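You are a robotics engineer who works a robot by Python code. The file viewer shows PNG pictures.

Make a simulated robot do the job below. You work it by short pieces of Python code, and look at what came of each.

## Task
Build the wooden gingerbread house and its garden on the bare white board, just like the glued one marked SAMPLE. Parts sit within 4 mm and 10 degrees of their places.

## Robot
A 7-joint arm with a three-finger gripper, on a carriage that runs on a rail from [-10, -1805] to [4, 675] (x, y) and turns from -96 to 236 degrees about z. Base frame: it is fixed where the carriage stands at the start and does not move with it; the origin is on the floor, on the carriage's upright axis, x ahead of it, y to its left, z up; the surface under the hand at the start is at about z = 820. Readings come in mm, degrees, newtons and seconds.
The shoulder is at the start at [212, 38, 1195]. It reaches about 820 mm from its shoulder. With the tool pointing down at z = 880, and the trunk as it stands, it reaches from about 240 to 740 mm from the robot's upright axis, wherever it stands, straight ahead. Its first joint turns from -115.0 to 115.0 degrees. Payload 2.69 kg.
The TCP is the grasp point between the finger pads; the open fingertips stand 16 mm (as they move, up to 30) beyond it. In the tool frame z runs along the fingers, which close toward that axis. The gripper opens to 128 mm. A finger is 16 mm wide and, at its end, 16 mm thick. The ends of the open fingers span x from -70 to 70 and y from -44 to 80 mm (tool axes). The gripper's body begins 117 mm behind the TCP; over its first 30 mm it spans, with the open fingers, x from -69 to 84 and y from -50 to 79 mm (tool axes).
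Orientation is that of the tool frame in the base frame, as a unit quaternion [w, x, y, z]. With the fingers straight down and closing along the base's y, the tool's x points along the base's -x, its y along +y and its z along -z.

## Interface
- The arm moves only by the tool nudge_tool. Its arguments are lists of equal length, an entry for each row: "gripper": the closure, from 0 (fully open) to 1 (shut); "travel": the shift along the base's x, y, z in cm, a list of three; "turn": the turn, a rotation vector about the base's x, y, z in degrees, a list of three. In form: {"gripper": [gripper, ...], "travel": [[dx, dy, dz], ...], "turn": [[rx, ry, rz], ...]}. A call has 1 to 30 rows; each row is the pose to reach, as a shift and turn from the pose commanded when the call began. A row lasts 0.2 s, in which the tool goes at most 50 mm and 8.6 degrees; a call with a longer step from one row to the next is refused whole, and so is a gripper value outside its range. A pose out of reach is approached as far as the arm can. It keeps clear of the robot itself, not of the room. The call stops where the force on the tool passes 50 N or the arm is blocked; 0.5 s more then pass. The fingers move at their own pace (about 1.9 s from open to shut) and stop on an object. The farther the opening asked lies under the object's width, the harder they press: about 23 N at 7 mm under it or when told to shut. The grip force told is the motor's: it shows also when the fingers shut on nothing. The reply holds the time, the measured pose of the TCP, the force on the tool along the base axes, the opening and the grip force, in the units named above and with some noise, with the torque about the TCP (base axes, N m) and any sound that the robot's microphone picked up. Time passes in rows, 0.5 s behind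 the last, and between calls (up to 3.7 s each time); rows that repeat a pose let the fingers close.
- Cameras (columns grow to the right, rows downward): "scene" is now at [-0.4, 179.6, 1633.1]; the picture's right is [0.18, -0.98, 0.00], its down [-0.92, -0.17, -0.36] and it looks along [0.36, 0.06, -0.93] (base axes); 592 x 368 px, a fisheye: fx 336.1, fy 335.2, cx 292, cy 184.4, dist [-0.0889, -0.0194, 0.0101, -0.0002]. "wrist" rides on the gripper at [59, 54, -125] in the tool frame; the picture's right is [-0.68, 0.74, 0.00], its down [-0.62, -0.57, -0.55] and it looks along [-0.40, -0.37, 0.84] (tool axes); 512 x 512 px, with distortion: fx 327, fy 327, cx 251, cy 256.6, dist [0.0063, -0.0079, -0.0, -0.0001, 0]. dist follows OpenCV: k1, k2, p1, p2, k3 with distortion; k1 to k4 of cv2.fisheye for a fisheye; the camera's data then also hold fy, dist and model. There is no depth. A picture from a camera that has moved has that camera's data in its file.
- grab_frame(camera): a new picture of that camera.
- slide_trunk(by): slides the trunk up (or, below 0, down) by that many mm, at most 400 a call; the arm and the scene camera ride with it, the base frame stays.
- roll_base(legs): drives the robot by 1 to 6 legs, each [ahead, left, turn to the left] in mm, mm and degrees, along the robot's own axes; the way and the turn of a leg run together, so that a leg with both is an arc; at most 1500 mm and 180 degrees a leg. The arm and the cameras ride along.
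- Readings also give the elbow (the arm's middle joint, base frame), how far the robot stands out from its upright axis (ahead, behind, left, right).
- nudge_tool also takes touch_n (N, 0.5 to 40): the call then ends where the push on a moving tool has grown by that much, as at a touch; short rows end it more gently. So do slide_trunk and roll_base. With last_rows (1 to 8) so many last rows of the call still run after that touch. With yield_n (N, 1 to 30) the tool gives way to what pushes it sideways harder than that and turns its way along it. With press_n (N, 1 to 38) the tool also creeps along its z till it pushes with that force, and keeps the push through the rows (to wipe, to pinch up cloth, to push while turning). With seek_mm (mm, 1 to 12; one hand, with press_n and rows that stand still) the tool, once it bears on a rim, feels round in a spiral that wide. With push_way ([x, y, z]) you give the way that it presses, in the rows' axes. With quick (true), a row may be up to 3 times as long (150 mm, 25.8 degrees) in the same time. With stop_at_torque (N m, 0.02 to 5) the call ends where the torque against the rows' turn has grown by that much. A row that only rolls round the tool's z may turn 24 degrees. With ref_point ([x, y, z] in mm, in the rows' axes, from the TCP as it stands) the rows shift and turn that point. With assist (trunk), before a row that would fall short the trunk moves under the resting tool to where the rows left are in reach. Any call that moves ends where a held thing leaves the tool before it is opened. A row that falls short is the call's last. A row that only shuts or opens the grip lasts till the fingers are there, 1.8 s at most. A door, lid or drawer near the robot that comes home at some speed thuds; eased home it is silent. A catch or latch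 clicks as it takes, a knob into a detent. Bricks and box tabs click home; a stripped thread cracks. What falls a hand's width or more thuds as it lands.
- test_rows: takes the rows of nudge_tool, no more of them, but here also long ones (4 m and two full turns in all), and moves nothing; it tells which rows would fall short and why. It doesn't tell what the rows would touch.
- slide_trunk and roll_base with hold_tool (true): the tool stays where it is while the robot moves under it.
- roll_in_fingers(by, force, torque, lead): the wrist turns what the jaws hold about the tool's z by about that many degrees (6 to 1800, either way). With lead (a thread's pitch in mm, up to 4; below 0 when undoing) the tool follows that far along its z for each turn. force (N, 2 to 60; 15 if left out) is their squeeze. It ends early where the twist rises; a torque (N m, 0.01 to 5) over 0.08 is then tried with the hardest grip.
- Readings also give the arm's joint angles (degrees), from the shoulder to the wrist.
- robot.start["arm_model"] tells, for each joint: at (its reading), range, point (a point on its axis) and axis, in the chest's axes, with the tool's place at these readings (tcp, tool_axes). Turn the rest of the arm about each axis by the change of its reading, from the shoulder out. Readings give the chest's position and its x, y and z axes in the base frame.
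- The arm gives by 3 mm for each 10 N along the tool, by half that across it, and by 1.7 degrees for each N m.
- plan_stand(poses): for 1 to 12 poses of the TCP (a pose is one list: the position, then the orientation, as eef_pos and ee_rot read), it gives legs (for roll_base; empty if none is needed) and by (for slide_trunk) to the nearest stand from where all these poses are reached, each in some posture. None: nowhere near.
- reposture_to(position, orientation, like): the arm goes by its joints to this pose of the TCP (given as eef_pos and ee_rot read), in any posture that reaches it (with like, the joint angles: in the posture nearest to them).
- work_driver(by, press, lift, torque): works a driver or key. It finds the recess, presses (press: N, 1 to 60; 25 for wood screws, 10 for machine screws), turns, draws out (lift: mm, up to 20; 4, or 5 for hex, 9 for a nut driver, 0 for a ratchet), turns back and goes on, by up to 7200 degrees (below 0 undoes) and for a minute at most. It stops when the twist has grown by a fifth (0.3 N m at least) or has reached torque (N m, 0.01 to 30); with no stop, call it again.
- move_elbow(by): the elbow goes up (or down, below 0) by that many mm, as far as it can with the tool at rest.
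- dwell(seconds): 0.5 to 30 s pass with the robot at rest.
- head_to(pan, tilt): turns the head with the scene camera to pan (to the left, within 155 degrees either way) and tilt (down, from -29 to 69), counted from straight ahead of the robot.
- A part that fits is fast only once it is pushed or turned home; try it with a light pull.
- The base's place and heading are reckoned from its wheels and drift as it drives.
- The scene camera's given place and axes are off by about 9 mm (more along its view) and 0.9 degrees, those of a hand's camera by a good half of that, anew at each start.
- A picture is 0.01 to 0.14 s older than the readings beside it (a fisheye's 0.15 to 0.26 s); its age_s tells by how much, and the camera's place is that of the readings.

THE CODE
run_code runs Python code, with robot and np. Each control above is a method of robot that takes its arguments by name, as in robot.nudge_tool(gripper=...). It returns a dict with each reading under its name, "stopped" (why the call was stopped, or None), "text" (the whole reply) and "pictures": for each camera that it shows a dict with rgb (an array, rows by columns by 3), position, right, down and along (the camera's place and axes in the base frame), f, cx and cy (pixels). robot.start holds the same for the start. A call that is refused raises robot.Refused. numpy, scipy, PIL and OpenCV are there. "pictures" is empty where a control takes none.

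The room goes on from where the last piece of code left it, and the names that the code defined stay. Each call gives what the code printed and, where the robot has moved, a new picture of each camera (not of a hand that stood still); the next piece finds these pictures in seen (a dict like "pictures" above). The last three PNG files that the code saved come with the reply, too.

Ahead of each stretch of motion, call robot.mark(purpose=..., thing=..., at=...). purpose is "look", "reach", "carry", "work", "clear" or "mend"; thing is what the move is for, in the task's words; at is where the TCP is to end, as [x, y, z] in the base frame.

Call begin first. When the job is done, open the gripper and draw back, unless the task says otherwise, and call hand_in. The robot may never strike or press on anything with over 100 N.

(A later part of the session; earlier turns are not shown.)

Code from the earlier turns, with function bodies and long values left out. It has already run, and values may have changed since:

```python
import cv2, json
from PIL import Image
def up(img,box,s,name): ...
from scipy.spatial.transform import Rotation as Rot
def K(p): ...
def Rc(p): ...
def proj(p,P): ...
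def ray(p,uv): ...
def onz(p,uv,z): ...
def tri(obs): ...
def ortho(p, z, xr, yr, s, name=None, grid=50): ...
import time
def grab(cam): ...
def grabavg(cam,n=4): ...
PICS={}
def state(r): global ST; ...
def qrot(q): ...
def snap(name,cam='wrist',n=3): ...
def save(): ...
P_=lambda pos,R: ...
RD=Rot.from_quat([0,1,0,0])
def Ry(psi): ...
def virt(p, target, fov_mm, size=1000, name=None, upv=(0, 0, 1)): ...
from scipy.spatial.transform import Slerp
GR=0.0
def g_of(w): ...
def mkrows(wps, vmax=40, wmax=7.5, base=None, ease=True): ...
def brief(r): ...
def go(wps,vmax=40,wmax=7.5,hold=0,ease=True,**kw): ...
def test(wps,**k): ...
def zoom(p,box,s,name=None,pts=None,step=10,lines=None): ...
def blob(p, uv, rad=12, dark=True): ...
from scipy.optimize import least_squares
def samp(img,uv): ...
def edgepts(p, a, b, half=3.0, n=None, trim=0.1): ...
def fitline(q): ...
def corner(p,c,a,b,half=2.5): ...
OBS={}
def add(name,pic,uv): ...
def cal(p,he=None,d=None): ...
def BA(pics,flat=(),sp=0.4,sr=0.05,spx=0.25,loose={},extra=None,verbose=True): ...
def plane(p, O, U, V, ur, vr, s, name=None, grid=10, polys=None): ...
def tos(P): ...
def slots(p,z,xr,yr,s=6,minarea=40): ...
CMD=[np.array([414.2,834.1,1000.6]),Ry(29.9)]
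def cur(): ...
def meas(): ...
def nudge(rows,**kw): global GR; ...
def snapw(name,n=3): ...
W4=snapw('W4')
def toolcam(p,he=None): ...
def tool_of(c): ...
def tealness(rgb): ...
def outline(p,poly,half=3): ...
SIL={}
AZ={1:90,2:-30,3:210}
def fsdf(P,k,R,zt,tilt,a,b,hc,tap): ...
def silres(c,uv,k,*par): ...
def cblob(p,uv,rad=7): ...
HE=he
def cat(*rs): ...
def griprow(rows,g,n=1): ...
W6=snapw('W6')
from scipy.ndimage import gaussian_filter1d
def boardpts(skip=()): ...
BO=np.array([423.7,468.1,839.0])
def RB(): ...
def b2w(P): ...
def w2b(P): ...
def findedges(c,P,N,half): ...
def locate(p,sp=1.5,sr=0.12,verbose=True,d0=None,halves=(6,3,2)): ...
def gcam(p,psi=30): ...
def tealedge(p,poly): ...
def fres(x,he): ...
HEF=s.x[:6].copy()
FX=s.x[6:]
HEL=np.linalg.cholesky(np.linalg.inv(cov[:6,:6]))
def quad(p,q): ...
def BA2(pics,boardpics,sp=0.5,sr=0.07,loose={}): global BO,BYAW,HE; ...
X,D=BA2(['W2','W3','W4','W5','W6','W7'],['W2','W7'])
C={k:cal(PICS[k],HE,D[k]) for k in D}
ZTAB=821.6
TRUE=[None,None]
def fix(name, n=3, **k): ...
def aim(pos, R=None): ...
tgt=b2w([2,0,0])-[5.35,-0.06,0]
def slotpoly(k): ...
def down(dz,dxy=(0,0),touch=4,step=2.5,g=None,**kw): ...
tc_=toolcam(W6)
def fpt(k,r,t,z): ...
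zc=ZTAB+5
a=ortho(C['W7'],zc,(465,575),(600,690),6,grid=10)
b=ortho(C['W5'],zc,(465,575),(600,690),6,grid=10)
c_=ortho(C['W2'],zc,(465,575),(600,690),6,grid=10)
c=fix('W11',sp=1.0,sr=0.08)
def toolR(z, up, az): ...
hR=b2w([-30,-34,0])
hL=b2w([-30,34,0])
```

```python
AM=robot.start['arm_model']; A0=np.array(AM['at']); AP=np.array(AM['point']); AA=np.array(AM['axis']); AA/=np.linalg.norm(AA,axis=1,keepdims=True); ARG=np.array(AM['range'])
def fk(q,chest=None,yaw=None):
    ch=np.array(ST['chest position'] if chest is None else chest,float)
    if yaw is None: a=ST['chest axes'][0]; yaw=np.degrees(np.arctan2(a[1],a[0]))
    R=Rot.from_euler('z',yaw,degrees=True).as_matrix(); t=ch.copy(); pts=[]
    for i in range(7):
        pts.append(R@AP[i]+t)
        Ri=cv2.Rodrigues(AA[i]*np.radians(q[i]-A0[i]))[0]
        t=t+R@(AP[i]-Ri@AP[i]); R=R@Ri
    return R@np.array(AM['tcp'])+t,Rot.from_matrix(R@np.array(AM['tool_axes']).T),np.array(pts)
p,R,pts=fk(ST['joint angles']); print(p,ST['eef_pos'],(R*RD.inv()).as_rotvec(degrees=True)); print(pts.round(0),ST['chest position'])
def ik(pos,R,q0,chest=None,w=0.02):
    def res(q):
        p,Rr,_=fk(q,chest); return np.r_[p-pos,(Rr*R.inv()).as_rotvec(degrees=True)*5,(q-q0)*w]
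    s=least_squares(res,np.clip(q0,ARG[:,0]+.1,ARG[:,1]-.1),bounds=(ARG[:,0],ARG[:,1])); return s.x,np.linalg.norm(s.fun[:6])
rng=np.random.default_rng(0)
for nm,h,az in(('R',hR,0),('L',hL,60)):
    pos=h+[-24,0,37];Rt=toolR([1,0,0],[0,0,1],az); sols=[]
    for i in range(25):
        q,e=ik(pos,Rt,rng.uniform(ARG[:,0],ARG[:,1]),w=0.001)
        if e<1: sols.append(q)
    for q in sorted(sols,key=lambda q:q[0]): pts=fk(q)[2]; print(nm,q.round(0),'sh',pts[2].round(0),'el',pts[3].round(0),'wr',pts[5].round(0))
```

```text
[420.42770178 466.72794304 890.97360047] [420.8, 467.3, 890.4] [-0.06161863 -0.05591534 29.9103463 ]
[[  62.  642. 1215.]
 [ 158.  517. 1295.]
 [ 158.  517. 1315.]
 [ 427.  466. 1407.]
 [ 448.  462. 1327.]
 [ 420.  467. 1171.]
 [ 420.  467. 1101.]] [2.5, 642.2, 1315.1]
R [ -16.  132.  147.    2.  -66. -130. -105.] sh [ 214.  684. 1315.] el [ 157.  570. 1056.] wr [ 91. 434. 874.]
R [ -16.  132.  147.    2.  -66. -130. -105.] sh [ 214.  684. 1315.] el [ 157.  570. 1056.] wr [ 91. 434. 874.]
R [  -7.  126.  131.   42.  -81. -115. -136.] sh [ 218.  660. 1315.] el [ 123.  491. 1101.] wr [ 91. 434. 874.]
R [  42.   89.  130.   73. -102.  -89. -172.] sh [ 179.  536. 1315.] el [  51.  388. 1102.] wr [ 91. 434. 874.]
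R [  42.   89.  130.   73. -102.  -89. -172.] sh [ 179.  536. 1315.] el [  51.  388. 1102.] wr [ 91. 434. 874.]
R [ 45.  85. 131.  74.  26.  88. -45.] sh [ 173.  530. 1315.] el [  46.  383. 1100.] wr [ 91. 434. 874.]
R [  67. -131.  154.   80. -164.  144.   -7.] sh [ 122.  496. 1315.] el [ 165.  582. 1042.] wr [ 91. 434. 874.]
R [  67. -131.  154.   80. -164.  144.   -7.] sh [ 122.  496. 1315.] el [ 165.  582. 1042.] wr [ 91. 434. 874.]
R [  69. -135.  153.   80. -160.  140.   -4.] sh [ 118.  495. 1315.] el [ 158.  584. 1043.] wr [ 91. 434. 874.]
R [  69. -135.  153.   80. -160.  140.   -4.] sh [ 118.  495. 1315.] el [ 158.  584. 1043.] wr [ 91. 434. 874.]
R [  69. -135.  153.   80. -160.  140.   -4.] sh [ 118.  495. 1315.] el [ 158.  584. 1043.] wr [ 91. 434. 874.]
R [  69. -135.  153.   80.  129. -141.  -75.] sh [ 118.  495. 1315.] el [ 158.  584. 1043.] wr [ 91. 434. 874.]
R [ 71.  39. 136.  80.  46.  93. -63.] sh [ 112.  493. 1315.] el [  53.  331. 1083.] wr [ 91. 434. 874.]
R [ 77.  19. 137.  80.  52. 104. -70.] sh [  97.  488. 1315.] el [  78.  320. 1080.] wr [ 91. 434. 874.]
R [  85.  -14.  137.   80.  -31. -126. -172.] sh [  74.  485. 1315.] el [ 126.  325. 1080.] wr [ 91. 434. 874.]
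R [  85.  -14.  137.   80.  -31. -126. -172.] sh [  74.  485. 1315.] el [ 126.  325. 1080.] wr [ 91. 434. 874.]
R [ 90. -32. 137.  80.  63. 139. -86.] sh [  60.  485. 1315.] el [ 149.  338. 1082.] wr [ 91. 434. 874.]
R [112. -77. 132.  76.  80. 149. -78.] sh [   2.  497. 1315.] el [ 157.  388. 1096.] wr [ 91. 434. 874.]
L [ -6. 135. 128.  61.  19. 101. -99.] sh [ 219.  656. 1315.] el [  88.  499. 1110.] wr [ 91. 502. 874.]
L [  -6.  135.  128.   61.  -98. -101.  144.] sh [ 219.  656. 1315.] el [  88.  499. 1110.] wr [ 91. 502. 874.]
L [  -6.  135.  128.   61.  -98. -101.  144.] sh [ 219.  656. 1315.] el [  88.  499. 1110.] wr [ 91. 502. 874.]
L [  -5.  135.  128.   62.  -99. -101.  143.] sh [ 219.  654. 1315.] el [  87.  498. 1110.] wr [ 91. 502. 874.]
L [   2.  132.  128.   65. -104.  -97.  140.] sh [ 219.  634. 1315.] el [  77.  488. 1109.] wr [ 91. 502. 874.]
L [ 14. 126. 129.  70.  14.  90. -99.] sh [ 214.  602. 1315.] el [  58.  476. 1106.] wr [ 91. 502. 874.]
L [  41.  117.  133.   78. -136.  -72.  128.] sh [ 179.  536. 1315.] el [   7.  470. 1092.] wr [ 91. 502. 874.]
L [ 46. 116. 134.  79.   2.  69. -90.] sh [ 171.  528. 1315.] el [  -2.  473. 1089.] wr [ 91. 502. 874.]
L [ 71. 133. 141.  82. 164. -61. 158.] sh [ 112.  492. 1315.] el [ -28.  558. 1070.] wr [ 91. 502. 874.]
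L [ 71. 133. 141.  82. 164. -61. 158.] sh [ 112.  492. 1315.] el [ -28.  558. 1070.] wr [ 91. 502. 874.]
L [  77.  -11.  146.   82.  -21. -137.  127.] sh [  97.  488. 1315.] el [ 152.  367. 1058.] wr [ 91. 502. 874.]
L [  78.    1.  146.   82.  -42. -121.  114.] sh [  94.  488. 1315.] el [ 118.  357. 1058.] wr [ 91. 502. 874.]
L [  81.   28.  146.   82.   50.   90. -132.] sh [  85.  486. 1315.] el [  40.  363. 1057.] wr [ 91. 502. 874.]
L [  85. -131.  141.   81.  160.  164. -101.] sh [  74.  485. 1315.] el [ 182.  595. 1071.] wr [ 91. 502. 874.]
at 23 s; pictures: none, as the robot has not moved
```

```python
def testlong(wps,base=None):
    p0,R0=base or cur()
    rows=dict(gripper=[GR]*len(wps),travel=[[float(v) for v in (np.array(p)-p0)/10] for p,R in wps],turn=[[float(v) for v in (R*R0.inv()).as_rotvec(degrees=True)] for p,R in wps])
    t=robot.test_rows(**rows); print(t['text']); return t
RR=toolR([1,0,0],[0,0,1],0); RL=toolR([1,0,0],[0,0,1],60)
pre=[([421,468,940],Ry(30)),([480,560,940],Ry(100)),([527,652,905],Ry(168)),([527,652,850],Ry(168)),([520,645,930],Ry(168))]
sl=Slerp([0,1],Rot.concatenate([Ry(168),RR]))
a=np.array([520,645,930.]);b=hR+[-24,4,85]
mid=[(a+(b-a)*t,sl(t)) for t in np.linspace(0.1,1,10)]
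testlong(pre+mid+[(hR+[-24,4,42],RR)])
q=np.array(ST['joint angles'])
for p,R in pre+mid+[(hR+[-24,4,42],RR)]:
    q,e=ik(np.array(p,float),R,q); pts=fk(q)[2]; print(np.round(p),q.round(0),round(e,1),'el',pts[3].round(0),'wr',pts[5].round(0))
```

```text
would fall short: row 13, 14, 15, 16 (row 13: the arm would meet the robot's body; short by 11.0 mm and 4.0 degrees; another posture of the arm reaches the last pose; with assist the robot looks for a place from which the rows are in reach)
[421 468 940] [ 52. -42.  54. 131.   1.  -6. -39.] 0.0 el [ 407.  471. 1455.] wr [ 421.  468. 1220.]
[480 560 940] [ 35. -37.  55. 125. -29.   0. -69.] 0.0 el [ 445.  559. 1453.] wr [ 480.  560. 1220.]
[527 652 905] [  -1.   -2.   62.  118.  -59.    0. -107.] 1.0 el [ 490.  651. 1418.] wr [ 526.  652. 1185.]
[527 652 850] [  17.  -28.   73.  107.  -55.   -0. -103.] 0.0 el [ 493.  646. 1363.] wr [ 527.  652. 1130.]
[520 645 930] [  25.  -38.   58.  115.   -2.    8. -157.] 0.1 el [ 460.  631. 1437.] wr [ 520.  645. 1210.]
[505. 624. 929.] [  29.  -43.   57.  129.   16.  -18. -162.] 0.0 el [ 452.  626. 1441.] wr [ 461.  629. 1206.]
[490. 604. 928.] [  36.  -54.   60.  138.   22.  -42. -153.] 0.0 el [ 444.  623. 1427.] wr [ 404.  611. 1195.]
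[475. 583. 928.] [  47.  -68.   67.  143.   31.  -65. -143.] 0.0 el [ 429.  623. 1396.] wr [ 348.  593. 1177.]
[460. 562. 927.] [  60.  -84.   74.  144.   41.  -85. -134.] 0.0 el [ 402.  621. 1359.] wr [ 296.  574. 1153.]
[445. 542. 926.] [  75.  -99.   82.  140.   51. -101. -127.] 0.0 el [ 367.  607. 1320.] wr [ 248.  554. 1124.]
[430. 521. 925.] [  91. -110.   89.  134.   57. -117. -123.] 0.0 el [ 332.  575. 1283.] wr [ 204.  533. 1090.]
[415. 500. 925.] [ 106. -114.   97.  126.   58. -133. -122.] 0.0 el [ 296.  528. 1247.] wr [ 166.  510. 1052.]
[400. 480. 924.] [ 112. -109.  106.  118.   64. -155. -114.] 0.0 el [ 269.  478. 1204.] wr [ 134.  487. 1010.]
[386. 459. 923.] [ 112.  -90.  114.  107.   48. -164. -122.] 11.2 el [ 230.  400. 1165.] wr [113. 450. 966.]
[371. 438. 922.] [ 112.  -76.  123.   94.   30. -164. -130.] 6.1 el [ 180.  363. 1129.] wr [ 90. 430. 922.]
[371. 438. 879.] [ 108.  -74.  132.   80.   28. -156. -133.] 0.0 el [ 167.  385. 1096.] wr [ 91. 438. 879.]
at 23 s; pictures: scene, wrist
```

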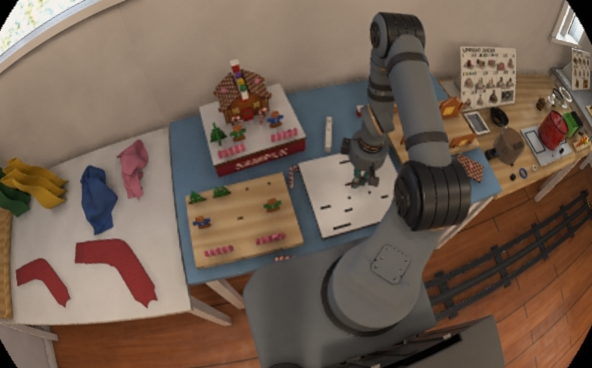

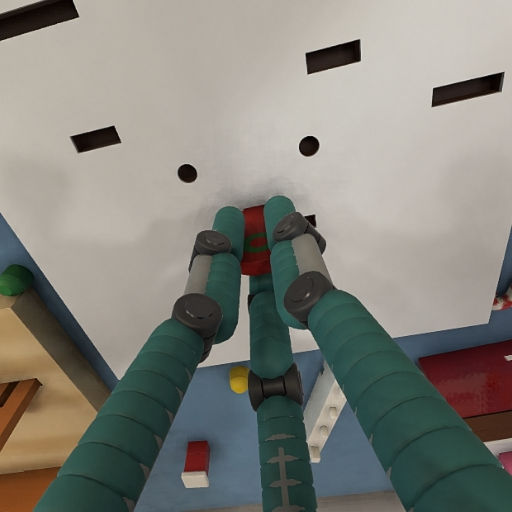

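```python
def tl(wps,base=None):
    p0,R0=base or cur()
    rows=dict(gripper=[GR]*len(wps),travel=[[float(v) for v in (np.array(p)-p0)/10] for p,R in wps],turn=[[float(v) for v in (R*R0.inv()).as_rotvec(degrees=True)] for p,R in wps])
    try: return robot.test_rows(**rows)['text']
    except robot.Refused as e: return 'refused '+str(e)
def seg(a,Ra,b,Rb,n):
    sl=Slerp([0,1],Rot.concatenate([Ra,Rb])); a=np.array(a,float);b=np.array(b,float)
    return [(a+(b-a)*t,sl(t)) for t in np.linspace(1/n,1,n)]
Rz=lambda d:Rot.from_euler('z',d,degrees=True)
Ryy=lambda d:Rot.from_euler('y',d,degrees=True)
endp=[(hR+[-24,4,42],RR)]
t0=time.time()
for mp,el,yaw in [((440,450,930),45,0),((420,400,930),45,0),((420,440,930),45,30),((400,440,930),45,60),((400,440,930),30,45),((400,440,930),60,0),((480,480,930),20,0),((420,440,1000),30,30),((400,440,930),15,30),((450,350,930),30,0)]:
    Rm=Rz(yaw)*Ryy(el)*RR
    path=pre+seg(pre[-1][0],pre[-1][1],mp,Rm,5)+seg(mp,Rm,hR+[-24,4,75],RR,5)+endp
    print(mp,el,yaw,tl(path)[:230])
print(time.time()-t0)
```

```text
(440, 450, 930) 45 0 every row is in reach
(420, 400, 930) 45 0 every row is in reach
(420, 440, 930) 45 30 would fall short: row 11, 12, 13, 14, 15, 16 (row 11: joint 1, 7 at its end (1 is at the shoulder); short by 11.0 mm and 13.0 degrees; another posture of the arm reaches the last pose; with assist the robot looks for a place from 
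(400, 440, 930) 45 60 would fall short: row 13, 14 (row 13: the arm would meet the robot's body; short by 0.0 mm and 12.0 degrees; another posture of the arm reaches the last pose; with assist the robot looks for a place from which the rows are in reac
(400, 440, 930) 30 45 would fall short: row 12, 13, 14, 15, 16 (row 12: the arm would meet the robot's body; short by 2.0 mm and 92.0 degrees; another posture of the arm reaches the last pose; with assist the robot looks for a place from which the rows
(400, 440, 930) 60 0 every row is in reach
(480, 480, 930) 20 0 would fall short: row 15 (row 15: joint 1, 6 at its end (1 is at the shoulder); short by 24.0 mm and 4.0 degrees; another posture of the arm reaches the last pose; with assist the robot looks for a place from which the rows are in
(420, 440, 1000) 30 30 would fall short: row 11, 12, 13, 14, 15, 16 (row 11: joint 1, 7 at its end (1 is at the shoulder); short by 11.0 mm and 4.0 degrees; another posture of the arm reaches the last pose; with assist the robot looks for a place from w
(400, 440, 930) 15 30 every row is in reach
(450, 350, 930) 30 0 every row is in reach
9.936095476150513
at 23 s; pictures: scene, wrist
```

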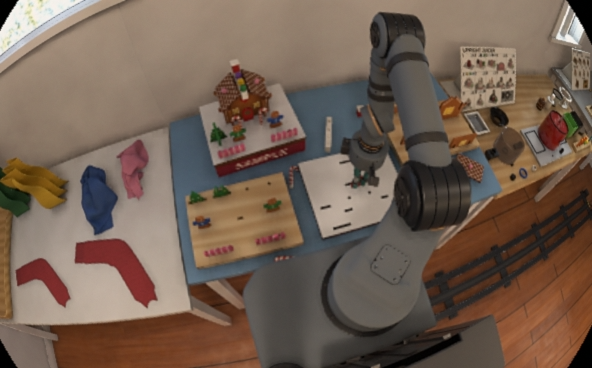

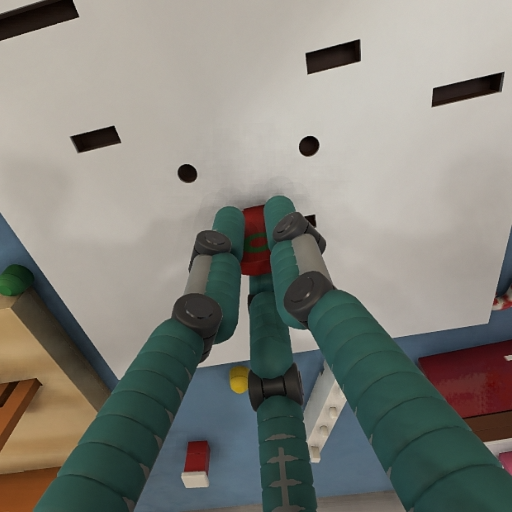

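```python
SKIP={'door'}
robot.mark(purpose='clear',thing='door',at=[421,468,940])
rows=griprow(mkrows([(CMD[0]+[0,0,3.3],None,None)],ease=False),g_of(32),1)
nudge(rows)
go([([421,468,935],None,None)],vmax=25,ease=False)
robot.mark(purpose='reach',thing='candy cane',at=[531,652,850])
go([([440,495,945],Ry(55),None),([515,625,935],Ry(155),None),([531,652,900],Ry(168),g_of(24))],wmax=8.2,hold=1)
c=fix('W12',sp=0.8,sr=0.08)
zoom(c,(130,90,370,330),4,'a.png',step=20);
```

```text
t 24.0 pos [420.7, 467.8, 889.3] rotvec vs down [ 0.  -0.1 29.9] F [0.0, 0.0, 0.3] T [-0.02, 0.02, -0.01] w 32.1 gf 0.0 J [52.1, -41.9, 64.7, 125.9, 3.3, -12.4, -37.7] STOP: None
    ["joints allow a turn about the tool's z of: [230.0, -300.0]"]
    meas-plan [-0.4  0.6 -1.1] [ 0.  -0.1 -0.1]
t 24.9 pos [420.6, 469.3, 935.1] rotvec vs down [-0.1 -0.2 30.1] F [0.7, -0.1, -0.8] T [0.0, -0.01, 0.03] w 32.1 gf 0.1 J [51.7, -42.0, 54.8, 131.6, 2.3, -7.7, -38.7] STOP: None
    ["joints allow a turn about the tool's z of: [230.0, -300.0]"]
    meas-plan [-0.4  1.3  0.1] [-0.1 -0.2  0.1]
t 28.8 pos [531.7, 652.1, 899.2] rotvec vs down [ -0.    0.3 167.9] F [0.4, 1.1, -0.2] T [0.01, 0.0, 0.01] w 24.0 gf 0.0 J [37.4, -55.5, 66.1, 101.5, -4.8, 14.6, -152.9] STOP: None
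    ["joints allow a turn about the tool's z of: [330.0, -20.0]"]
    meas-plan [ 0.7  0.1 -0.8] [-0.2  0.  -0.1]
W12 cam in tool (meas, cmd) [  57.6   53.2 -126.2] [  58.2   52.5 -125.6]
locate: n 59 mad 0.06 d [ 3.64 -2.52 -1.1  -0.   -0.02  0.07  0.04] tool [534.31 650.91 898.85] [  0.     0.49 167.89]
at 29 s; pictures: scene, wrist, a.png
```

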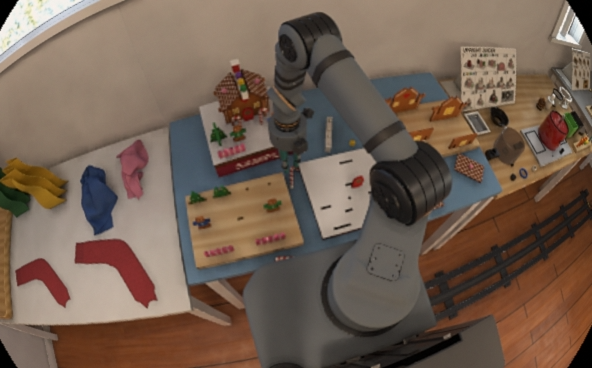

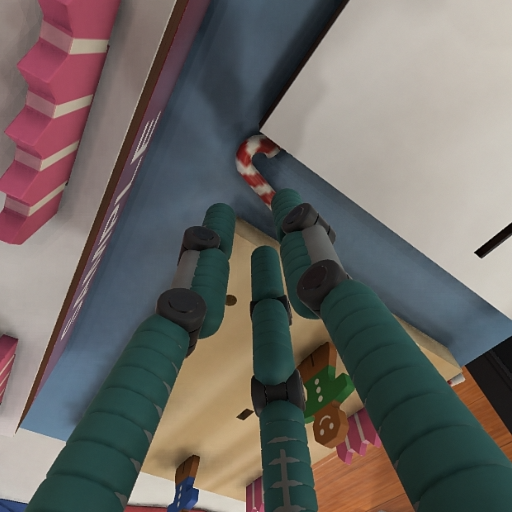

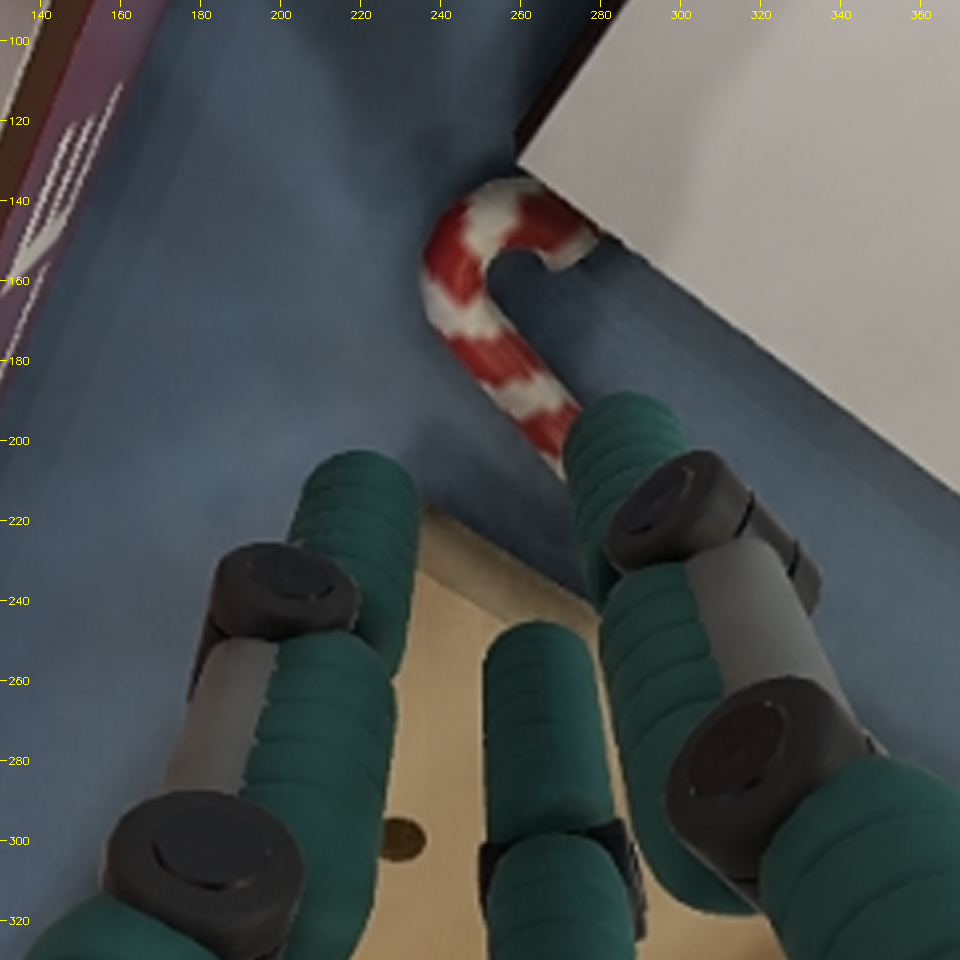

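```python
W12=PICS['W12']
add('bc1','W12',corner(W12,(259,130.5),(330,25),(340,189)))
add('h1','W12',[230.6,299.8])
add('gb1','W12',cblob(W12,proj(c,X['gb1'])[0],5)); add('gb3','W12',cblob(W12,proj(c,X['gb3'])[0],5))
pp=proj(c,[X[n] for n in('h1','bc1','gb1','gb3','ge1','ge2','s1','s4','tc2','tc1')]); print(pp.round(1))
zoom(c,(0,200,512,512),2.6,'a.png',pts=pp,step=20)
for k in('W8','W9','W10'): PICS[k]['cmd']=PICS[k]['cmd']
HEL0=HEL.copy(); HEL=HEL0*0.15
X,D=BA2(['W2','W3','W4','W5','W6','W7','W8','W12'],['W2','W7','W8','W12'],sp=0.7)
print(HEF)
```

```text
[[229.7 299.6]
 [258.8 130.7]
 [324.7 383.2]
 [328.7 400.8]
 [340.3 428.1]
 [330.9 434.6]
 [ 13.9 435.7]
 [ 65.7 353.6]
 [463.6 370.6]
 [234.2 231.3]]
he [-3.97  1.18 -3.19  0.29  0.17  0.4 ] [0.3  4.02 6.18 0.05 0.07 0.1 ] board [422.57 468.71 841.02  -0.32] [0.59 0.36 7.37 0.11] cost 51.4
W2 [-0.44 -1.    0.39 -0.03 -0.04 -0.03] [ 538.8  811.5 1146.8] 0
W3 [ 0.51  0.47 -0.89 -0.    0.01  0.08] [ 414.8  834.6 1000.9] 0
W4 [-0.17 -0.06  0.16  0.   -0.02 -0.01] [411.5 833.5 942.1] [412.1 833.7 942. ]
W5 [-0.24  0.31  0.43  0.    0.    0.03] [411.4 833.1 897. ] [412.6 833.3 899. ]
W6 [-0.06 -0.19 -0.41  0.03  0.02 -0.04] [412.1 833.5 996.7] [412.6 833.3 999. ]
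W7 [-0.19  0.11  0.69  0.02 -0.07 -0.01] [420.1 467.6 948.6] [422.3 468.  950. ]
W8 [ 0.49  0.43 -0.02 -0.04  0.06 -0.02] [423.1 469.3 903.2] [423.5304918  468.78938098 904.8144367 ]
W12 [ 0.14 -0.27 -0.45 -0.02 -0.03  0.03] [530.9 653.2 899.5] [531. 652. 900.]
[-3.67638017  2.09490086  0.12882101  0.48432178  0.09024754  0.4067552 ]
at 29 s; pictures: a.png
```

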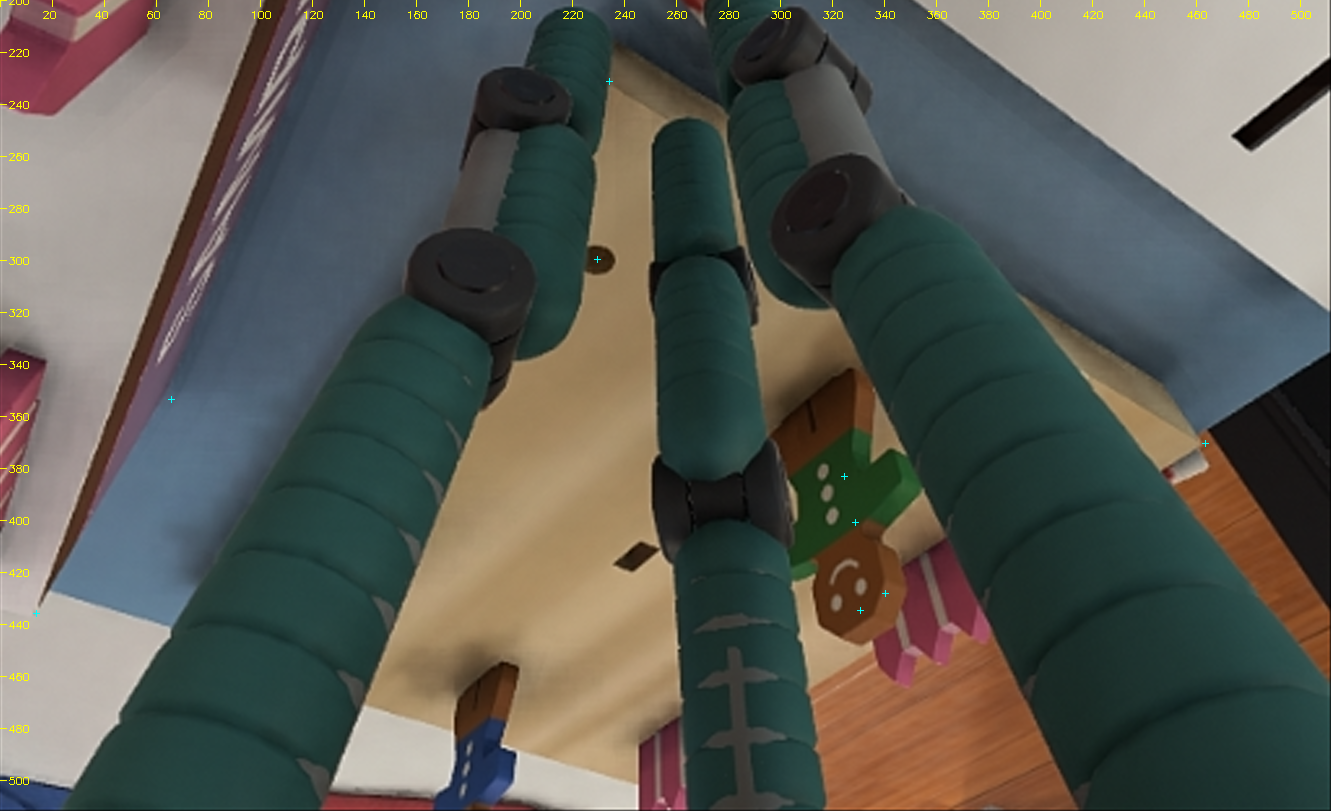

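```python
del OBS['gb1']['W12'],OBS['gb3']['W12']
def fres(x,he):
    c=toolcam(W4,he); r=[]
    for (n,k),uv in SIL.items():
        R,zt,tl={'W1':x[0:3],'W4':x[3:6],'W6':x[10:13]}[n]
        r.append(silres(c,uv,k,R,zt,tl,*x[6:10])/0.15/np.sqrt(len(uv)/8)*8/x[6])
    r.append([(x[1]-16)/0.5,(x[0]-72)/0.4,(x[11]-x[4])/1.0,x[12]/2,(x[4]-30)/0.5])
    return np.concatenate(r)
s=least_squares(lambda y:np.r_[fres(y[6:],y[:6]),y[:3]/3,y[3:6]/0.35],np.r_[HE,FX],loss='soft_l1')
cov=np.linalg.inv(s.jac.T@s.jac); print(s.cost,s.x.round(2),np.sqrt(np.diag(cov)).round(2),sep='\n')
HEF=s.x[:6].copy(); FX=s.x[6:]; HEL=np.linalg.cholesky(np.linalg.inv(cov[:6,:6]))
X,D=BA2(['W2','W3','W4','W5','W6','W7','W8','W12'],['W2','W7','W8','W12'],sp=0.7)
for n in ('h1','h2','tc1','tc2','bc1','s1','s2','s4','dA1','dA2','dB1','dB2','gb1','bb1'): print(n,X[n].round(1))
ZT=X['h1'][2];ZB=BO[2];ZTAB=ZB-16
C.update({k:cal(PICS[k],HE,D[k]) for k in D})
```

```text
34.310297639547045
[-3.8   2.43 -4.24  0.46  0.1   0.41 71.9  16.02  0.8  31.07 30.06  1.17  7.94  7.9   6.01 -0.06 14.9  28.54  0.88]
[0.35 1.06 1.07 0.23 0.12 0.05 0.32 0.38 0.42 0.16 0.38 0.35 0.08 0.06 1.33 0.06 0.13 0.44 0.38]
he [-3.93  1.66 -3.91  0.29  0.15  0.42] [0.15 0.59 1.11 0.05 0.05 0.05] board [422.46 468.7  841.9   -0.34] [0.43 0.32 1.24 0.06] cost 38.4
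W2 [-0.38 -1.03  0.37 -0.03 -0.05 -0.03] [ 538.8  811.5 1146.8] 0
W3 [ 0.57  0.5  -0.89  0.    0.01  0.08] [ 414.9  834.7 1000.9] 0
W4 [-0.08 -0.04  0.18  0.   -0.01 -0.  ] [411.6 833.5 942.1] [412.1 833.7 942. ]
W5 [-0.2   0.37  0.35 -0.   -0.    0.03] [411.4 833.1 897. ] [412.6 833.3 899. ]
W6 [-0.   -0.16 -0.42  0.03  0.02 -0.04] [412.1 833.5 996.7] [412.6 833.3 999. ]
W7 [-0.3   0.1   0.7   0.02 -0.07 -0.01] [420.  467.6 948.6] [422.3 468.  950. ]
W8 [ 0.38  0.42 -0.   -0.03  0.05 -0.02] [423.  469.3 903.2] [423.5304918  468.78938098 904.8144367 ]
W12 [ 0.07 -0.39 -0.39 -0.01 -0.03  0.03] [530.8 653.1 899.5] [531. 652. 900.]
h1 [503.5 722.8 848.1]
h2 [504.1 792.9 848. ]
tc1 [531.7 674.7 847.9]
tc2 [295.6 675.7 848. ]
bc1 [553.4 618.  841.9]
s1 [584.  875.6 900.4]
s2 [606.4 575.  900.5]
s4 [581.8 875.2 825.8]
dA1 [500.8 864.1 894. ]
dA2 [500.7 882.1 894.2]
dB1 [501.3 944.2 873.6]
dB2 [501.4 962.3 873.6]
gb1 [410.5 732.6 872.9]
bb1 [411.6 944.1 872.7]
at 29 s; pictures: none, as the robot has not moved
```

```python
def caneline(Ls,rb,A,ns=24,na=14):
    s=np.linspace(1.5,Ls,ns); a=np.radians(np.linspace(0,A-6,na+1)[1:])
    P=np.r_[np.c_[s,0*s,0*s],np.c_[Ls+rb*np.sin(a),rb-rb*np.cos(a),0*a]]
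    T=np.r_[np.tile([1.,0,0],(ns,1)),np.c_[np.cos(a),np.sin(a),0*a]]
    return P,T   # cane frame: x up the shaft, y toward the hook
def canesil(c,O,Rm,shape):
    Ls,rb,A,rc=shape; P,T=caneline(Ls,rb,A); P=O+P@Rm.T; T=T@Rm.T
    v=P-c['position']; n=np.cross(T,v); n/=np.linalg.norm(n,axis=1,keepdims=True)
    return np.r_[P+rc*n,P-rc*n],np.r_[n,-n]
def canefeat(rgb):
    f=rgb.astype(float); return (f[...,0]-f[...,2])/(f.sum(-1)+20)
def caneedges(c,P,N,half=3):
    uv=proj(c,P); nn=proj(c,P+0.5*N)-uv; nn/=np.linalg.norm(nn,axis=1,keepdims=True)
    o=np.arange(-half-2,half+2.01,.125); prof=samp(c['rgb'],uv[:,None,:]+o[None,:,None]*nn[:,None,:])
    dg=-gaussian_filter1d(prof[...,0],4,axis=1,order=1,mode='nearest'); dg[:,:16]=0;dg[:,-16:]=0; k=dg.argmax(1)
    ok=(uv.min(1)>6)&(uv.max(1)<505); e=uv.copy()
    for i in range(len(P)):
        a=prof[i,max(k[i]-16,0)];b=prof[i,min(k[i]+16,len(o)-1)]
        if not(16<k[i]<len(o)-17 and b[2]>b[0]+5 and b[2]>b[1] and a[0]>=a[2]-3 and a[0]-b[0]>15): ok[i]=False;continue
        lo,hi=k[i]-8,k[i]+9; w=np.maximum(dg[i,lo:hi]-.5*dg[i,k[i]],0); e[i]=uv[i]+nn[i]*(w@o[lo:hi]/w.sum())
    return ok,e,nn
def lying(x,y,az,side,rc):
    u=np.array([np.cos(np.radians(az)),np.sin(np.radians(az)),0]); h=side*np.array([-u[1],u[0],0])
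    return np.array([x,y,ZTAB+rc]),np.c_[u,h,np.cross(u,h)]
def fitcane(cams,x0,side,fixshape=None,halves=(5,3,2)):
    x=np.array(x0,float)
    for half in halves:
        E=[]
        for c in cams:
            P,N=canesil(c,*lying(*x[:3],side,x[6]),x[3:7]); E.append(caneedges(c,P,N,half))
        def res(y):
            r=[(y[3:7]-x0[3:7])/(np.array([.05,2,.05,1]) if fixshape is None else 0.02)]
            for c,(ok,e,nn) in zip(cams,E):
                P,N=canesil(c,*lying(*y[:3],side,y[6]),y[3:7]); r.append(((proj(c,P[ok])-e[ok])*nn[ok]).sum(1)/0.4)
            return np.concatenate(r)
        s=least_squares(res,x,loss='cauchy',f_scale=half/2); x=s.x
    print('cane',x.round(2),[int(e[0].sum()) for e in E],'mad',np.median(np.abs(s.fun[4:])).round(2)*.4); return x
def showcane(c,O,Rm,shape,s=5,pad=14):
    P,N=canesil(c,O,Rm,shape); uv=proj(c,P); n=len(uv)//2; lo=(uv.min(0)-pad).astype(int);hi=(uv.max(0)+pad).astype(int)
    a=np.linspace(0,2*np.pi,20); ft=proj(c,O+shape[3]*(np.cos(a)[:,None]*Rm[:,1]+np.sin(a)[:,None]*Rm[:,2]))
    return zoom(c,(lo[0],lo[1],hi[0],hi[1]),s,lines=[uv[:n],uv[n:],ft],step=20)
def sidebyside(ims,name):
    H=max(i.shape[0] for i in ims); Image.fromarray(np.hstack([np.pad(i,((0,H-i.shape[0]),(0,4),(0,0))) for i in ims])).save(name)
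cams=[C[k] for k in('W12','W7','W5','W3','W2')]
K2=fitcane(cams,np.array([479,659,-12,63.5,10,180,4.5]),-1)
sidebyside([showcane(c,*lying(*K2[:3],-1,K2[6]),K2[3:7]) for c in cams[:2]+cams[3:]],'a.png')
```

```text
cane [482.15 660.36 -15.68  63.5    9.31 180.     3.75] [26, 27, 25, 30, 42] mad 0.36400000000000005
at 29 s; pictures: a.png
```

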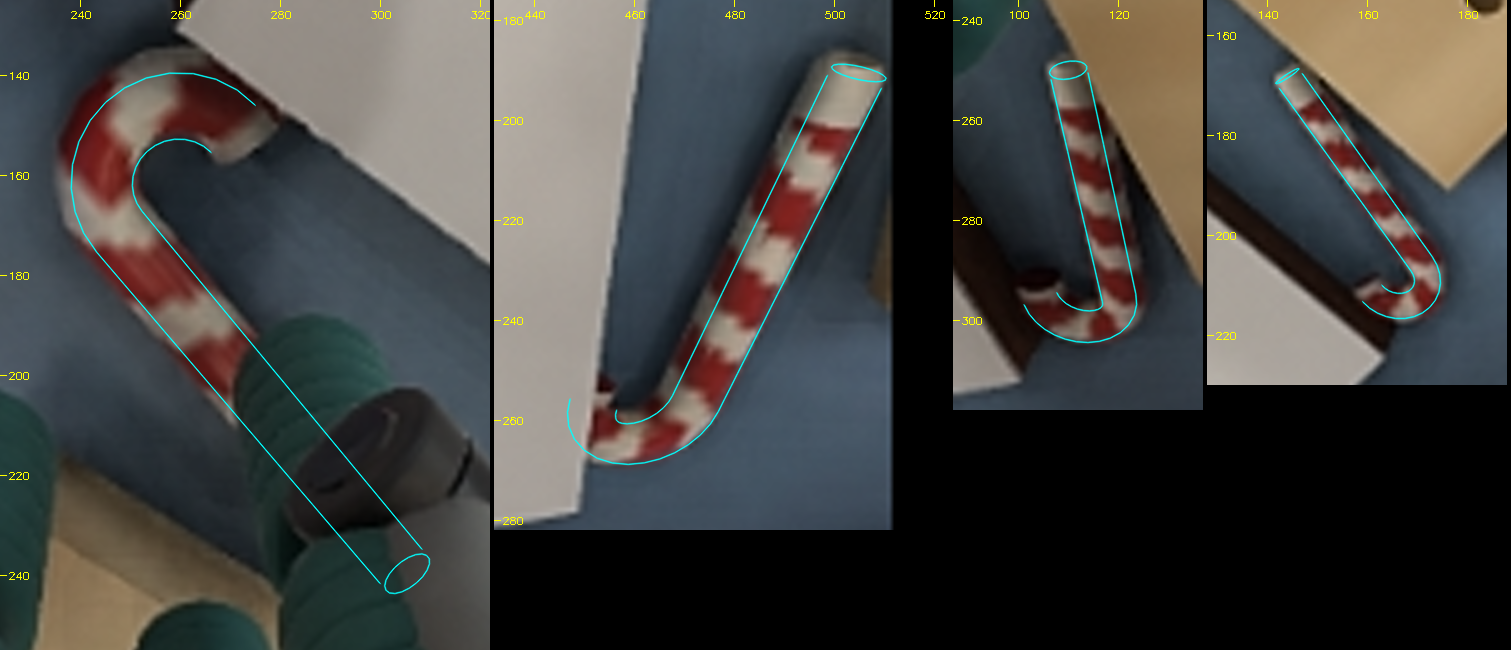

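```python
def caneedges(c,P,N,half=3):
    uv=proj(c,P); nn=proj(c,P+0.5*N)-uv; nn/=np.linalg.norm(nn,axis=1,keepdims=True)
    o=np.arange(-half-3,half+3.01,.125); prof=samp(c['rgb'],uv[:,None,:]+o[None,:,None]*nn[:,None,:])
    ok=(uv.min(1)>8)&(uv.max(1)<503); e=uv.copy()
    for i in range(len(P)):
        if not ok[i]: continue
        pr=prof[i]; f=canefeat(pr)
        cr=np.nonzero((f[:-1]>-0.04)&(f[1:]<=-0.04))[0]; cr=cr[(cr>=20)&(cr<len(o)-20)]
        if len(cr)==0: ok[i]=False; continue
        k=cr[np.abs(o[cr]).argmin()]; a=pr[k-16];b=pr[k+16]
        if not(b[2]>b[1] and f[k+16]<-0.06 and a.mean()>25): ok[i]=False; continue
        t=(pr[k-16:k+17]-b)@(a-b)/((a-b)@(a-b)); e[i]=uv[i]+nn[i]*(o[k-16]+0.125*(np.clip(t,0,1).sum()-.5))
    return ok,e,nn
def lying(x,y,az,side,zc):
    u=np.array([np.cos(np.radians(az)),np.sin(np.radians(az)),0]); h=side*np.array([-u[1],u[0],0])
    return np.array([x,y,zc]),np.c_[u,h,np.cross(u,h)]
def fitcane(cams,x0,side,sig,halves=(5,3,2)):
    x=np.array(x0,float); x0=x.copy()
    for half in halves:
        E=[]
        for c in cams:
            P,N=canesil(c,*lying(*x[:3],side,x[7]),x[3:7]); E.append(caneedges(c,P,N,half))
        def res(y):
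            r=[(y[3:]-x0[3:])/np.array(sig)]
            for c,(ok,e,nn) in zip(cams,E):
                P,N=canesil(c,*lying(*y[:3],side,y[7]),y[3:7]); r.append(((proj(c,P[ok])-e[ok])*nn[ok]).sum(1)/0.4)
            return np.concatenate(r)
        s=least_squares(res,x,loss='cauchy',f_scale=half/2); x=s.x
    print('cane',x.round(2),[int(e[0].sum()) for e in E],'mad',np.median(np.abs(s.fun[5:])).round(2)*.4); return x
K2=fitcane(cams,[479,659,-12,63.5,10,180,4.7,ZTAB+4.7],-1,[.01,2,.01,1,3])
sidebyside([showcane(c,*lying(*K2[:3],-1,K2[7]),K2[3:7]) for c in cams[:2]+cams[3:]],'a.png')
```

```text
cane [482.07 660.6  -15.45  63.5   10.01 180.     5.09 827.31] [37, 59, 29, 41, 62] mad 0.292
at 29 s; pictures: a.png
```

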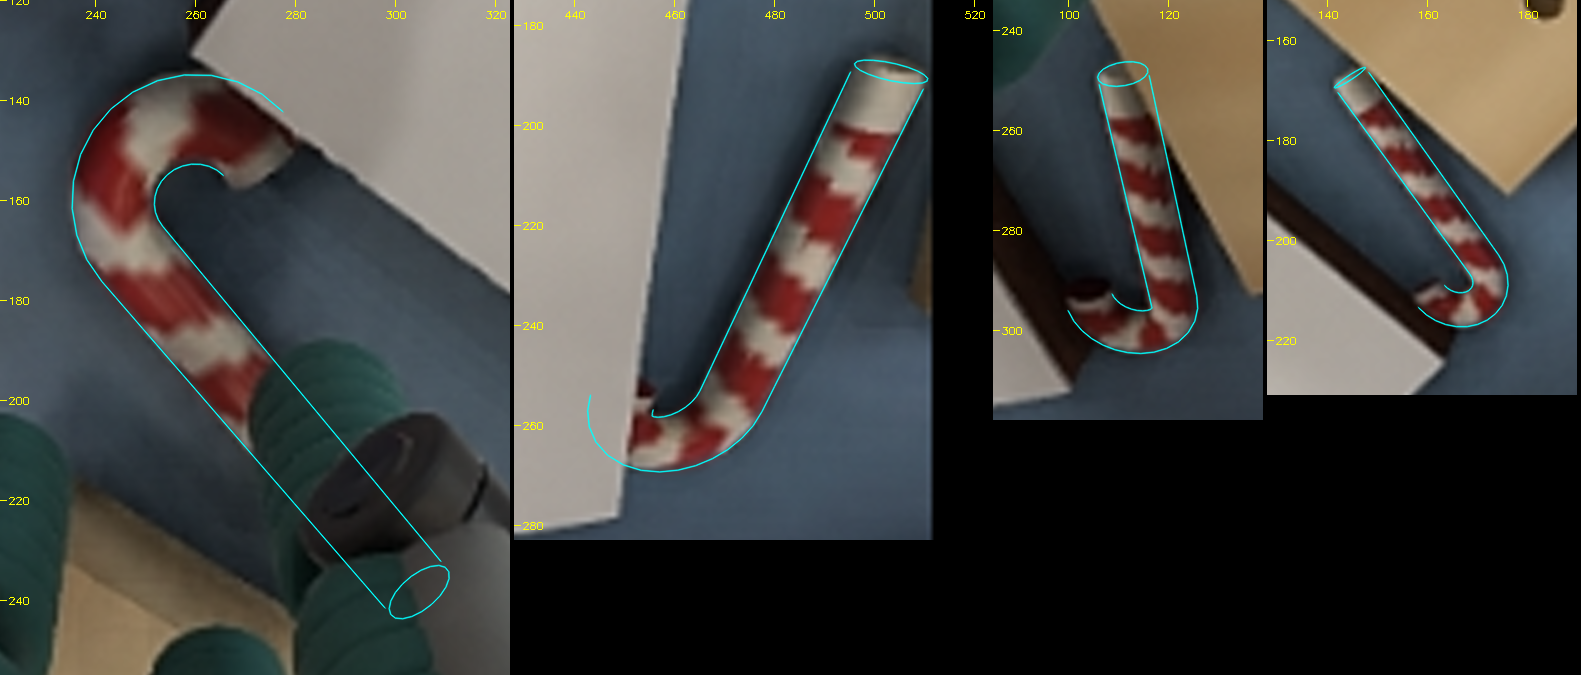

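```python
def bright(im,g=0.6): return (255*(im/255.)**g).astype(np.uint8)
a=plane(C['W5'],X['bc1'],RB().apply([-1,0,0]),[0,0,1],(-10,70),(-30,10),7,grid=5)
b=plane(C['W12'],X['tc1'],[-1,0.004,0],[0,0,1],(-10,50),(-30,10),7,grid=5)
d=plane(C['W12'],X['tc2'],[-1,0.004,0],[0,0,1],(-50,10),(-30,10),7,grid=5)
sidebyside([bright(a),bright(b),bright(d)],'a.png')
ims=[bright(ortho(C[k],ZTAB+4.7,(470,570),(605,680),5,grid=10),0.7) for k in('W12','W7','W3','W2')]
sidebyside(ims,'b.png')
```

```text
at 29 s; pictures: a.png, b.png
```

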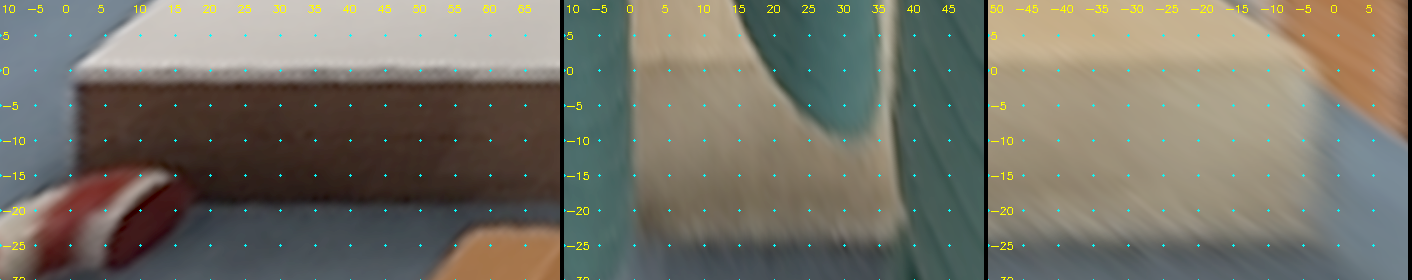

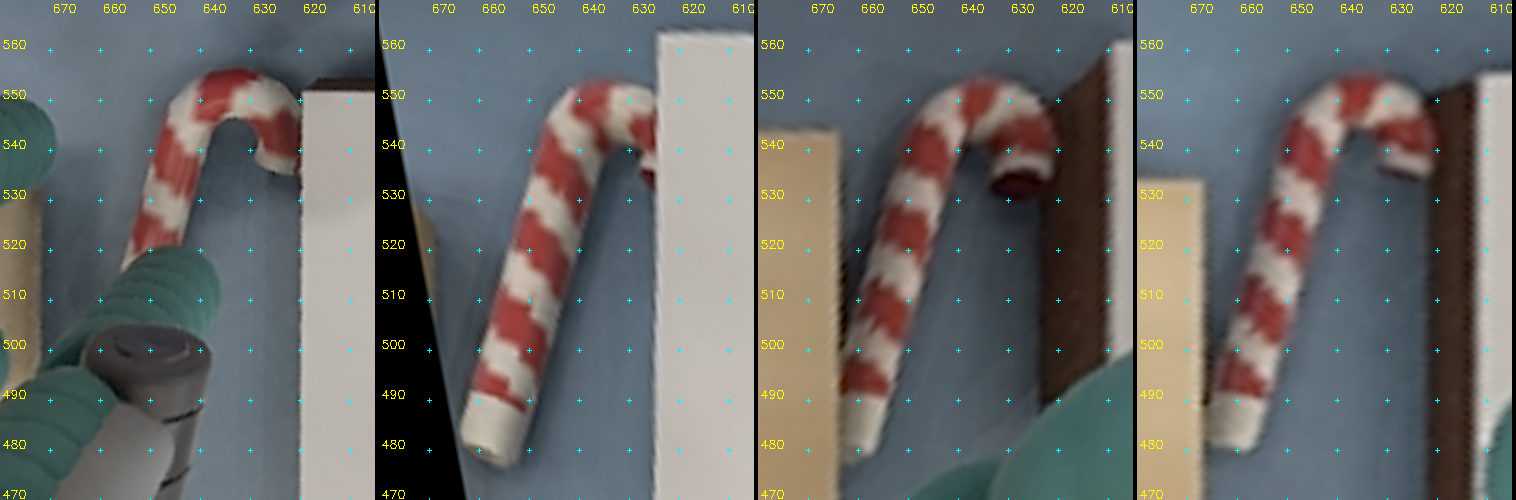

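```python
ZTAB=823.9
K2=fitcane(cams,[480,660.5,-15,64,10,195,4.7,828.5],-1,[.01,2,.01,1,.1],halves=(3,2))
O2,M2=lying(*K2[:3],-1,K2[7])
def fingers(pos,R,Rf,z=20.5): return np.array([pos+R.apply(fpt(k,Rf,0,z)) for k in(1,2,3)])
for sg in(50,52,54):
  for Rf,a in((18,-4.1),(19.5,-3.8),(16.3,-4.1)):
    pos=O2+M2@[sg,a,0]; pos[2]=853; F=fingers(pos,Ry(180+K2[2]),Rf); Fc=(F-O2)@M2
    print(sg,Rf,pos.round(1),'fingers(s,h)',Fc[:,:2].round(1).tolist(),'tray gap',round(674.75-F[2,1]-8,1),'board gap',round(F[0,1]-8-618.1,1))
```

```text
cane [481.62 660.75 -15.44  64.    10.01 195.     5.12 827.29] [35, 60, 28, 41, 61] mad 0.27599999999999997
50 18 [530.9 651.4 853. ] fingers(s,h) [[50.0, 13.9], [65.6, -13.1], [34.4, -13.1]] tray gap 2.5 board gap 7.9
50 19.5 [530.8 651.1 853. ] fingers(s,h) [[50.0, 15.7], [66.9, -13.5], [33.1, -13.5]] tray gap 1.8 board gap 6.2
50 16.3 [530.9 651.4 853. ] fingers(s,h) [[50.0, 12.2], [64.1, -12.3], [35.9, -12.2]] tray gap 3.7 board gap 9.6
52 18 [532.8 650.9 853. ] fingers(s,h) [[52.0, 13.9], [67.6, -13.1], [36.4, -13.1]] tray gap 3.1 board gap 7.4
52 19.5 [532.8 650.6 853. ] fingers(s,h) [[52.0, 15.7], [68.9, -13.5], [35.1, -13.5]] tray gap 2.3 board gap 5.7
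52 16.3 [532.8 650.9 853. ] fingers(s,h) [[52.0, 12.2], [66.1, -12.3], [37.9, -12.3]] tray gap 4.3 board gap 9.0
54 18 [534.8 650.3 853. ] fingers(s,h) [[54.0, 13.9], [69.6, -13.1], [38.4, -13.1]] tray gap 3.6 board gap 6.9
54 19.5 [534.7 650.  853. ] fingers(s,h) [[54.0, 15.7], [70.9, -13.6], [37.1, -13.6]] tray gap 2.8 board gap 5.1
54 16.3 [534.8 650.3 853. ] fingers(s,h) [[54.0, 12.2], [68.1, -12.2], [39.9, -12.2]] tray gap 4.8 board gap 8.5
at 29 s; pictures: none, as the robot has not moved
```

```python
ZTAB=823.1
TRUE[0],TRUE[1]=tool_of(C['W12'])
g2=O2+M2@[51,-3.6,0]; Rg2=Ry(180+K2[2]); print(g2)
pc,Rk=aim([g2[0],g2[1],879],Rg2)
go([(pc,Rk,None)],vmax=10,hold=2)
c=fix('W13',sp=0.8,sr=0.08); print('off',TRUE[0]-g2)
Kb=fitcane([c],K2,-1,[.01,.01,.01,.3,.001],halves=(3,2))
F=fingers(TRUE[0],TRUE[1],20); print(((F-O2)@M2).round(1))
```

```text
[531.73687263 650.64176614 827.29164953]
t 30.1 pos [532.8, 649.4, 878.5] rotvec vs down [ -0.   -0.2 164.7] F [0.2, -0.4, 0.6] T [0.04, -0.01, 0.0] w 24.0 gf 0.1 J [37.2, -54.6, 69.8, 99.2, -2.5, 12.7, -151.9] STOP: None
    ['mean force: [0.18, 0.37, 0.04]', "joints allow a turn about the tool's z of: [360.0, -20.0]"]
    meas-plan [ 0.9 -0.2 -1. ] [-0.2  0.   0. ]
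W13 cam in tool (meas, cmd) [  58.2   53.4 -126.7] [  59.    52.9 -126. ]
locate: n 39 mad 0.05 d [ 0.38  0.45 -1.19  0.01 -0.02 -0.12  0.06] tool [532.44 650.91 878.69] [  0.06  -0.06 164.81]
off [ 0.70673802  0.26678093 51.39786048]
cane [482.15 661.06 -15.89  64.    10.01 195.     5.01 827.29] [29] mad 0.18400000000000002
[[ 51.7  15.9 -30.9]
 [ 68.9 -14.1 -30.9]
 [ 34.2 -14.  -30.9]]
at 30 s; pictures: scene, wrist
```

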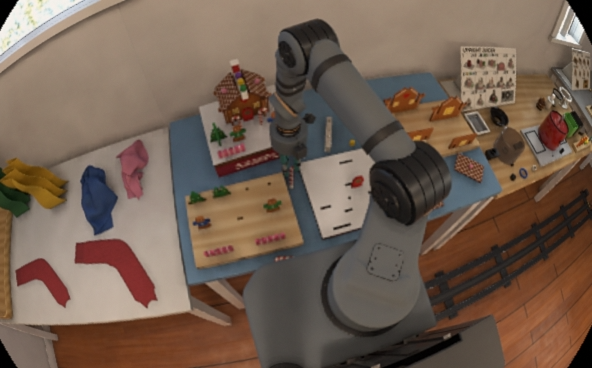

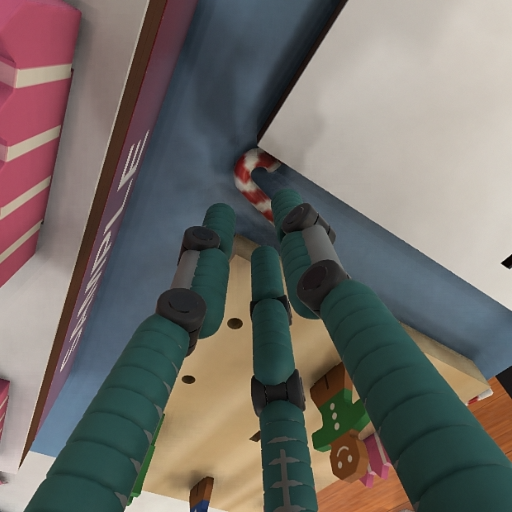

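```python
r=down(28.5,(-1.2,0.0),touch=2.5,step=2.0)
c=fix('W14',sp=0.8,sr=0.08); print('off',TRUE[0]-g2)
zoom(c,(180,140,340,300),5,'a.png');
```

```text
t 33.4 pos [531.3, 649.6, 851.3] rotvec vs down [ -0.   -0.2 164.7] F [-0.4, 0.8, 0.5] T [-0.02, -0.03, 0.01] w 24.0 gf 0.0 J [36.6, -53.7, 74.9, 96.1, -1.8, 10.4, -151.7] STOP: None
    ["joints allow a turn about the tool's z of: [360.0, -20.0]"]
    meas-plan [0.6 0.  0.3] [-0.2  0.   0. ]
W14 cam in tool (meas, cmd) [  60.2   53.8 -124.7] [  60.7   53.1 -125.3]
locate: n 29 mad 0.06 d [-1.74  0.13  0.08  0.    0.02 -0.13  0.01] tool [530.9  650.1  850.82] [ -0.02  -0.2  164.78]
off [-0.83640108 -0.53744513 23.5295166 ]
at 33 s; pictures: scene, wrist, a.png
```

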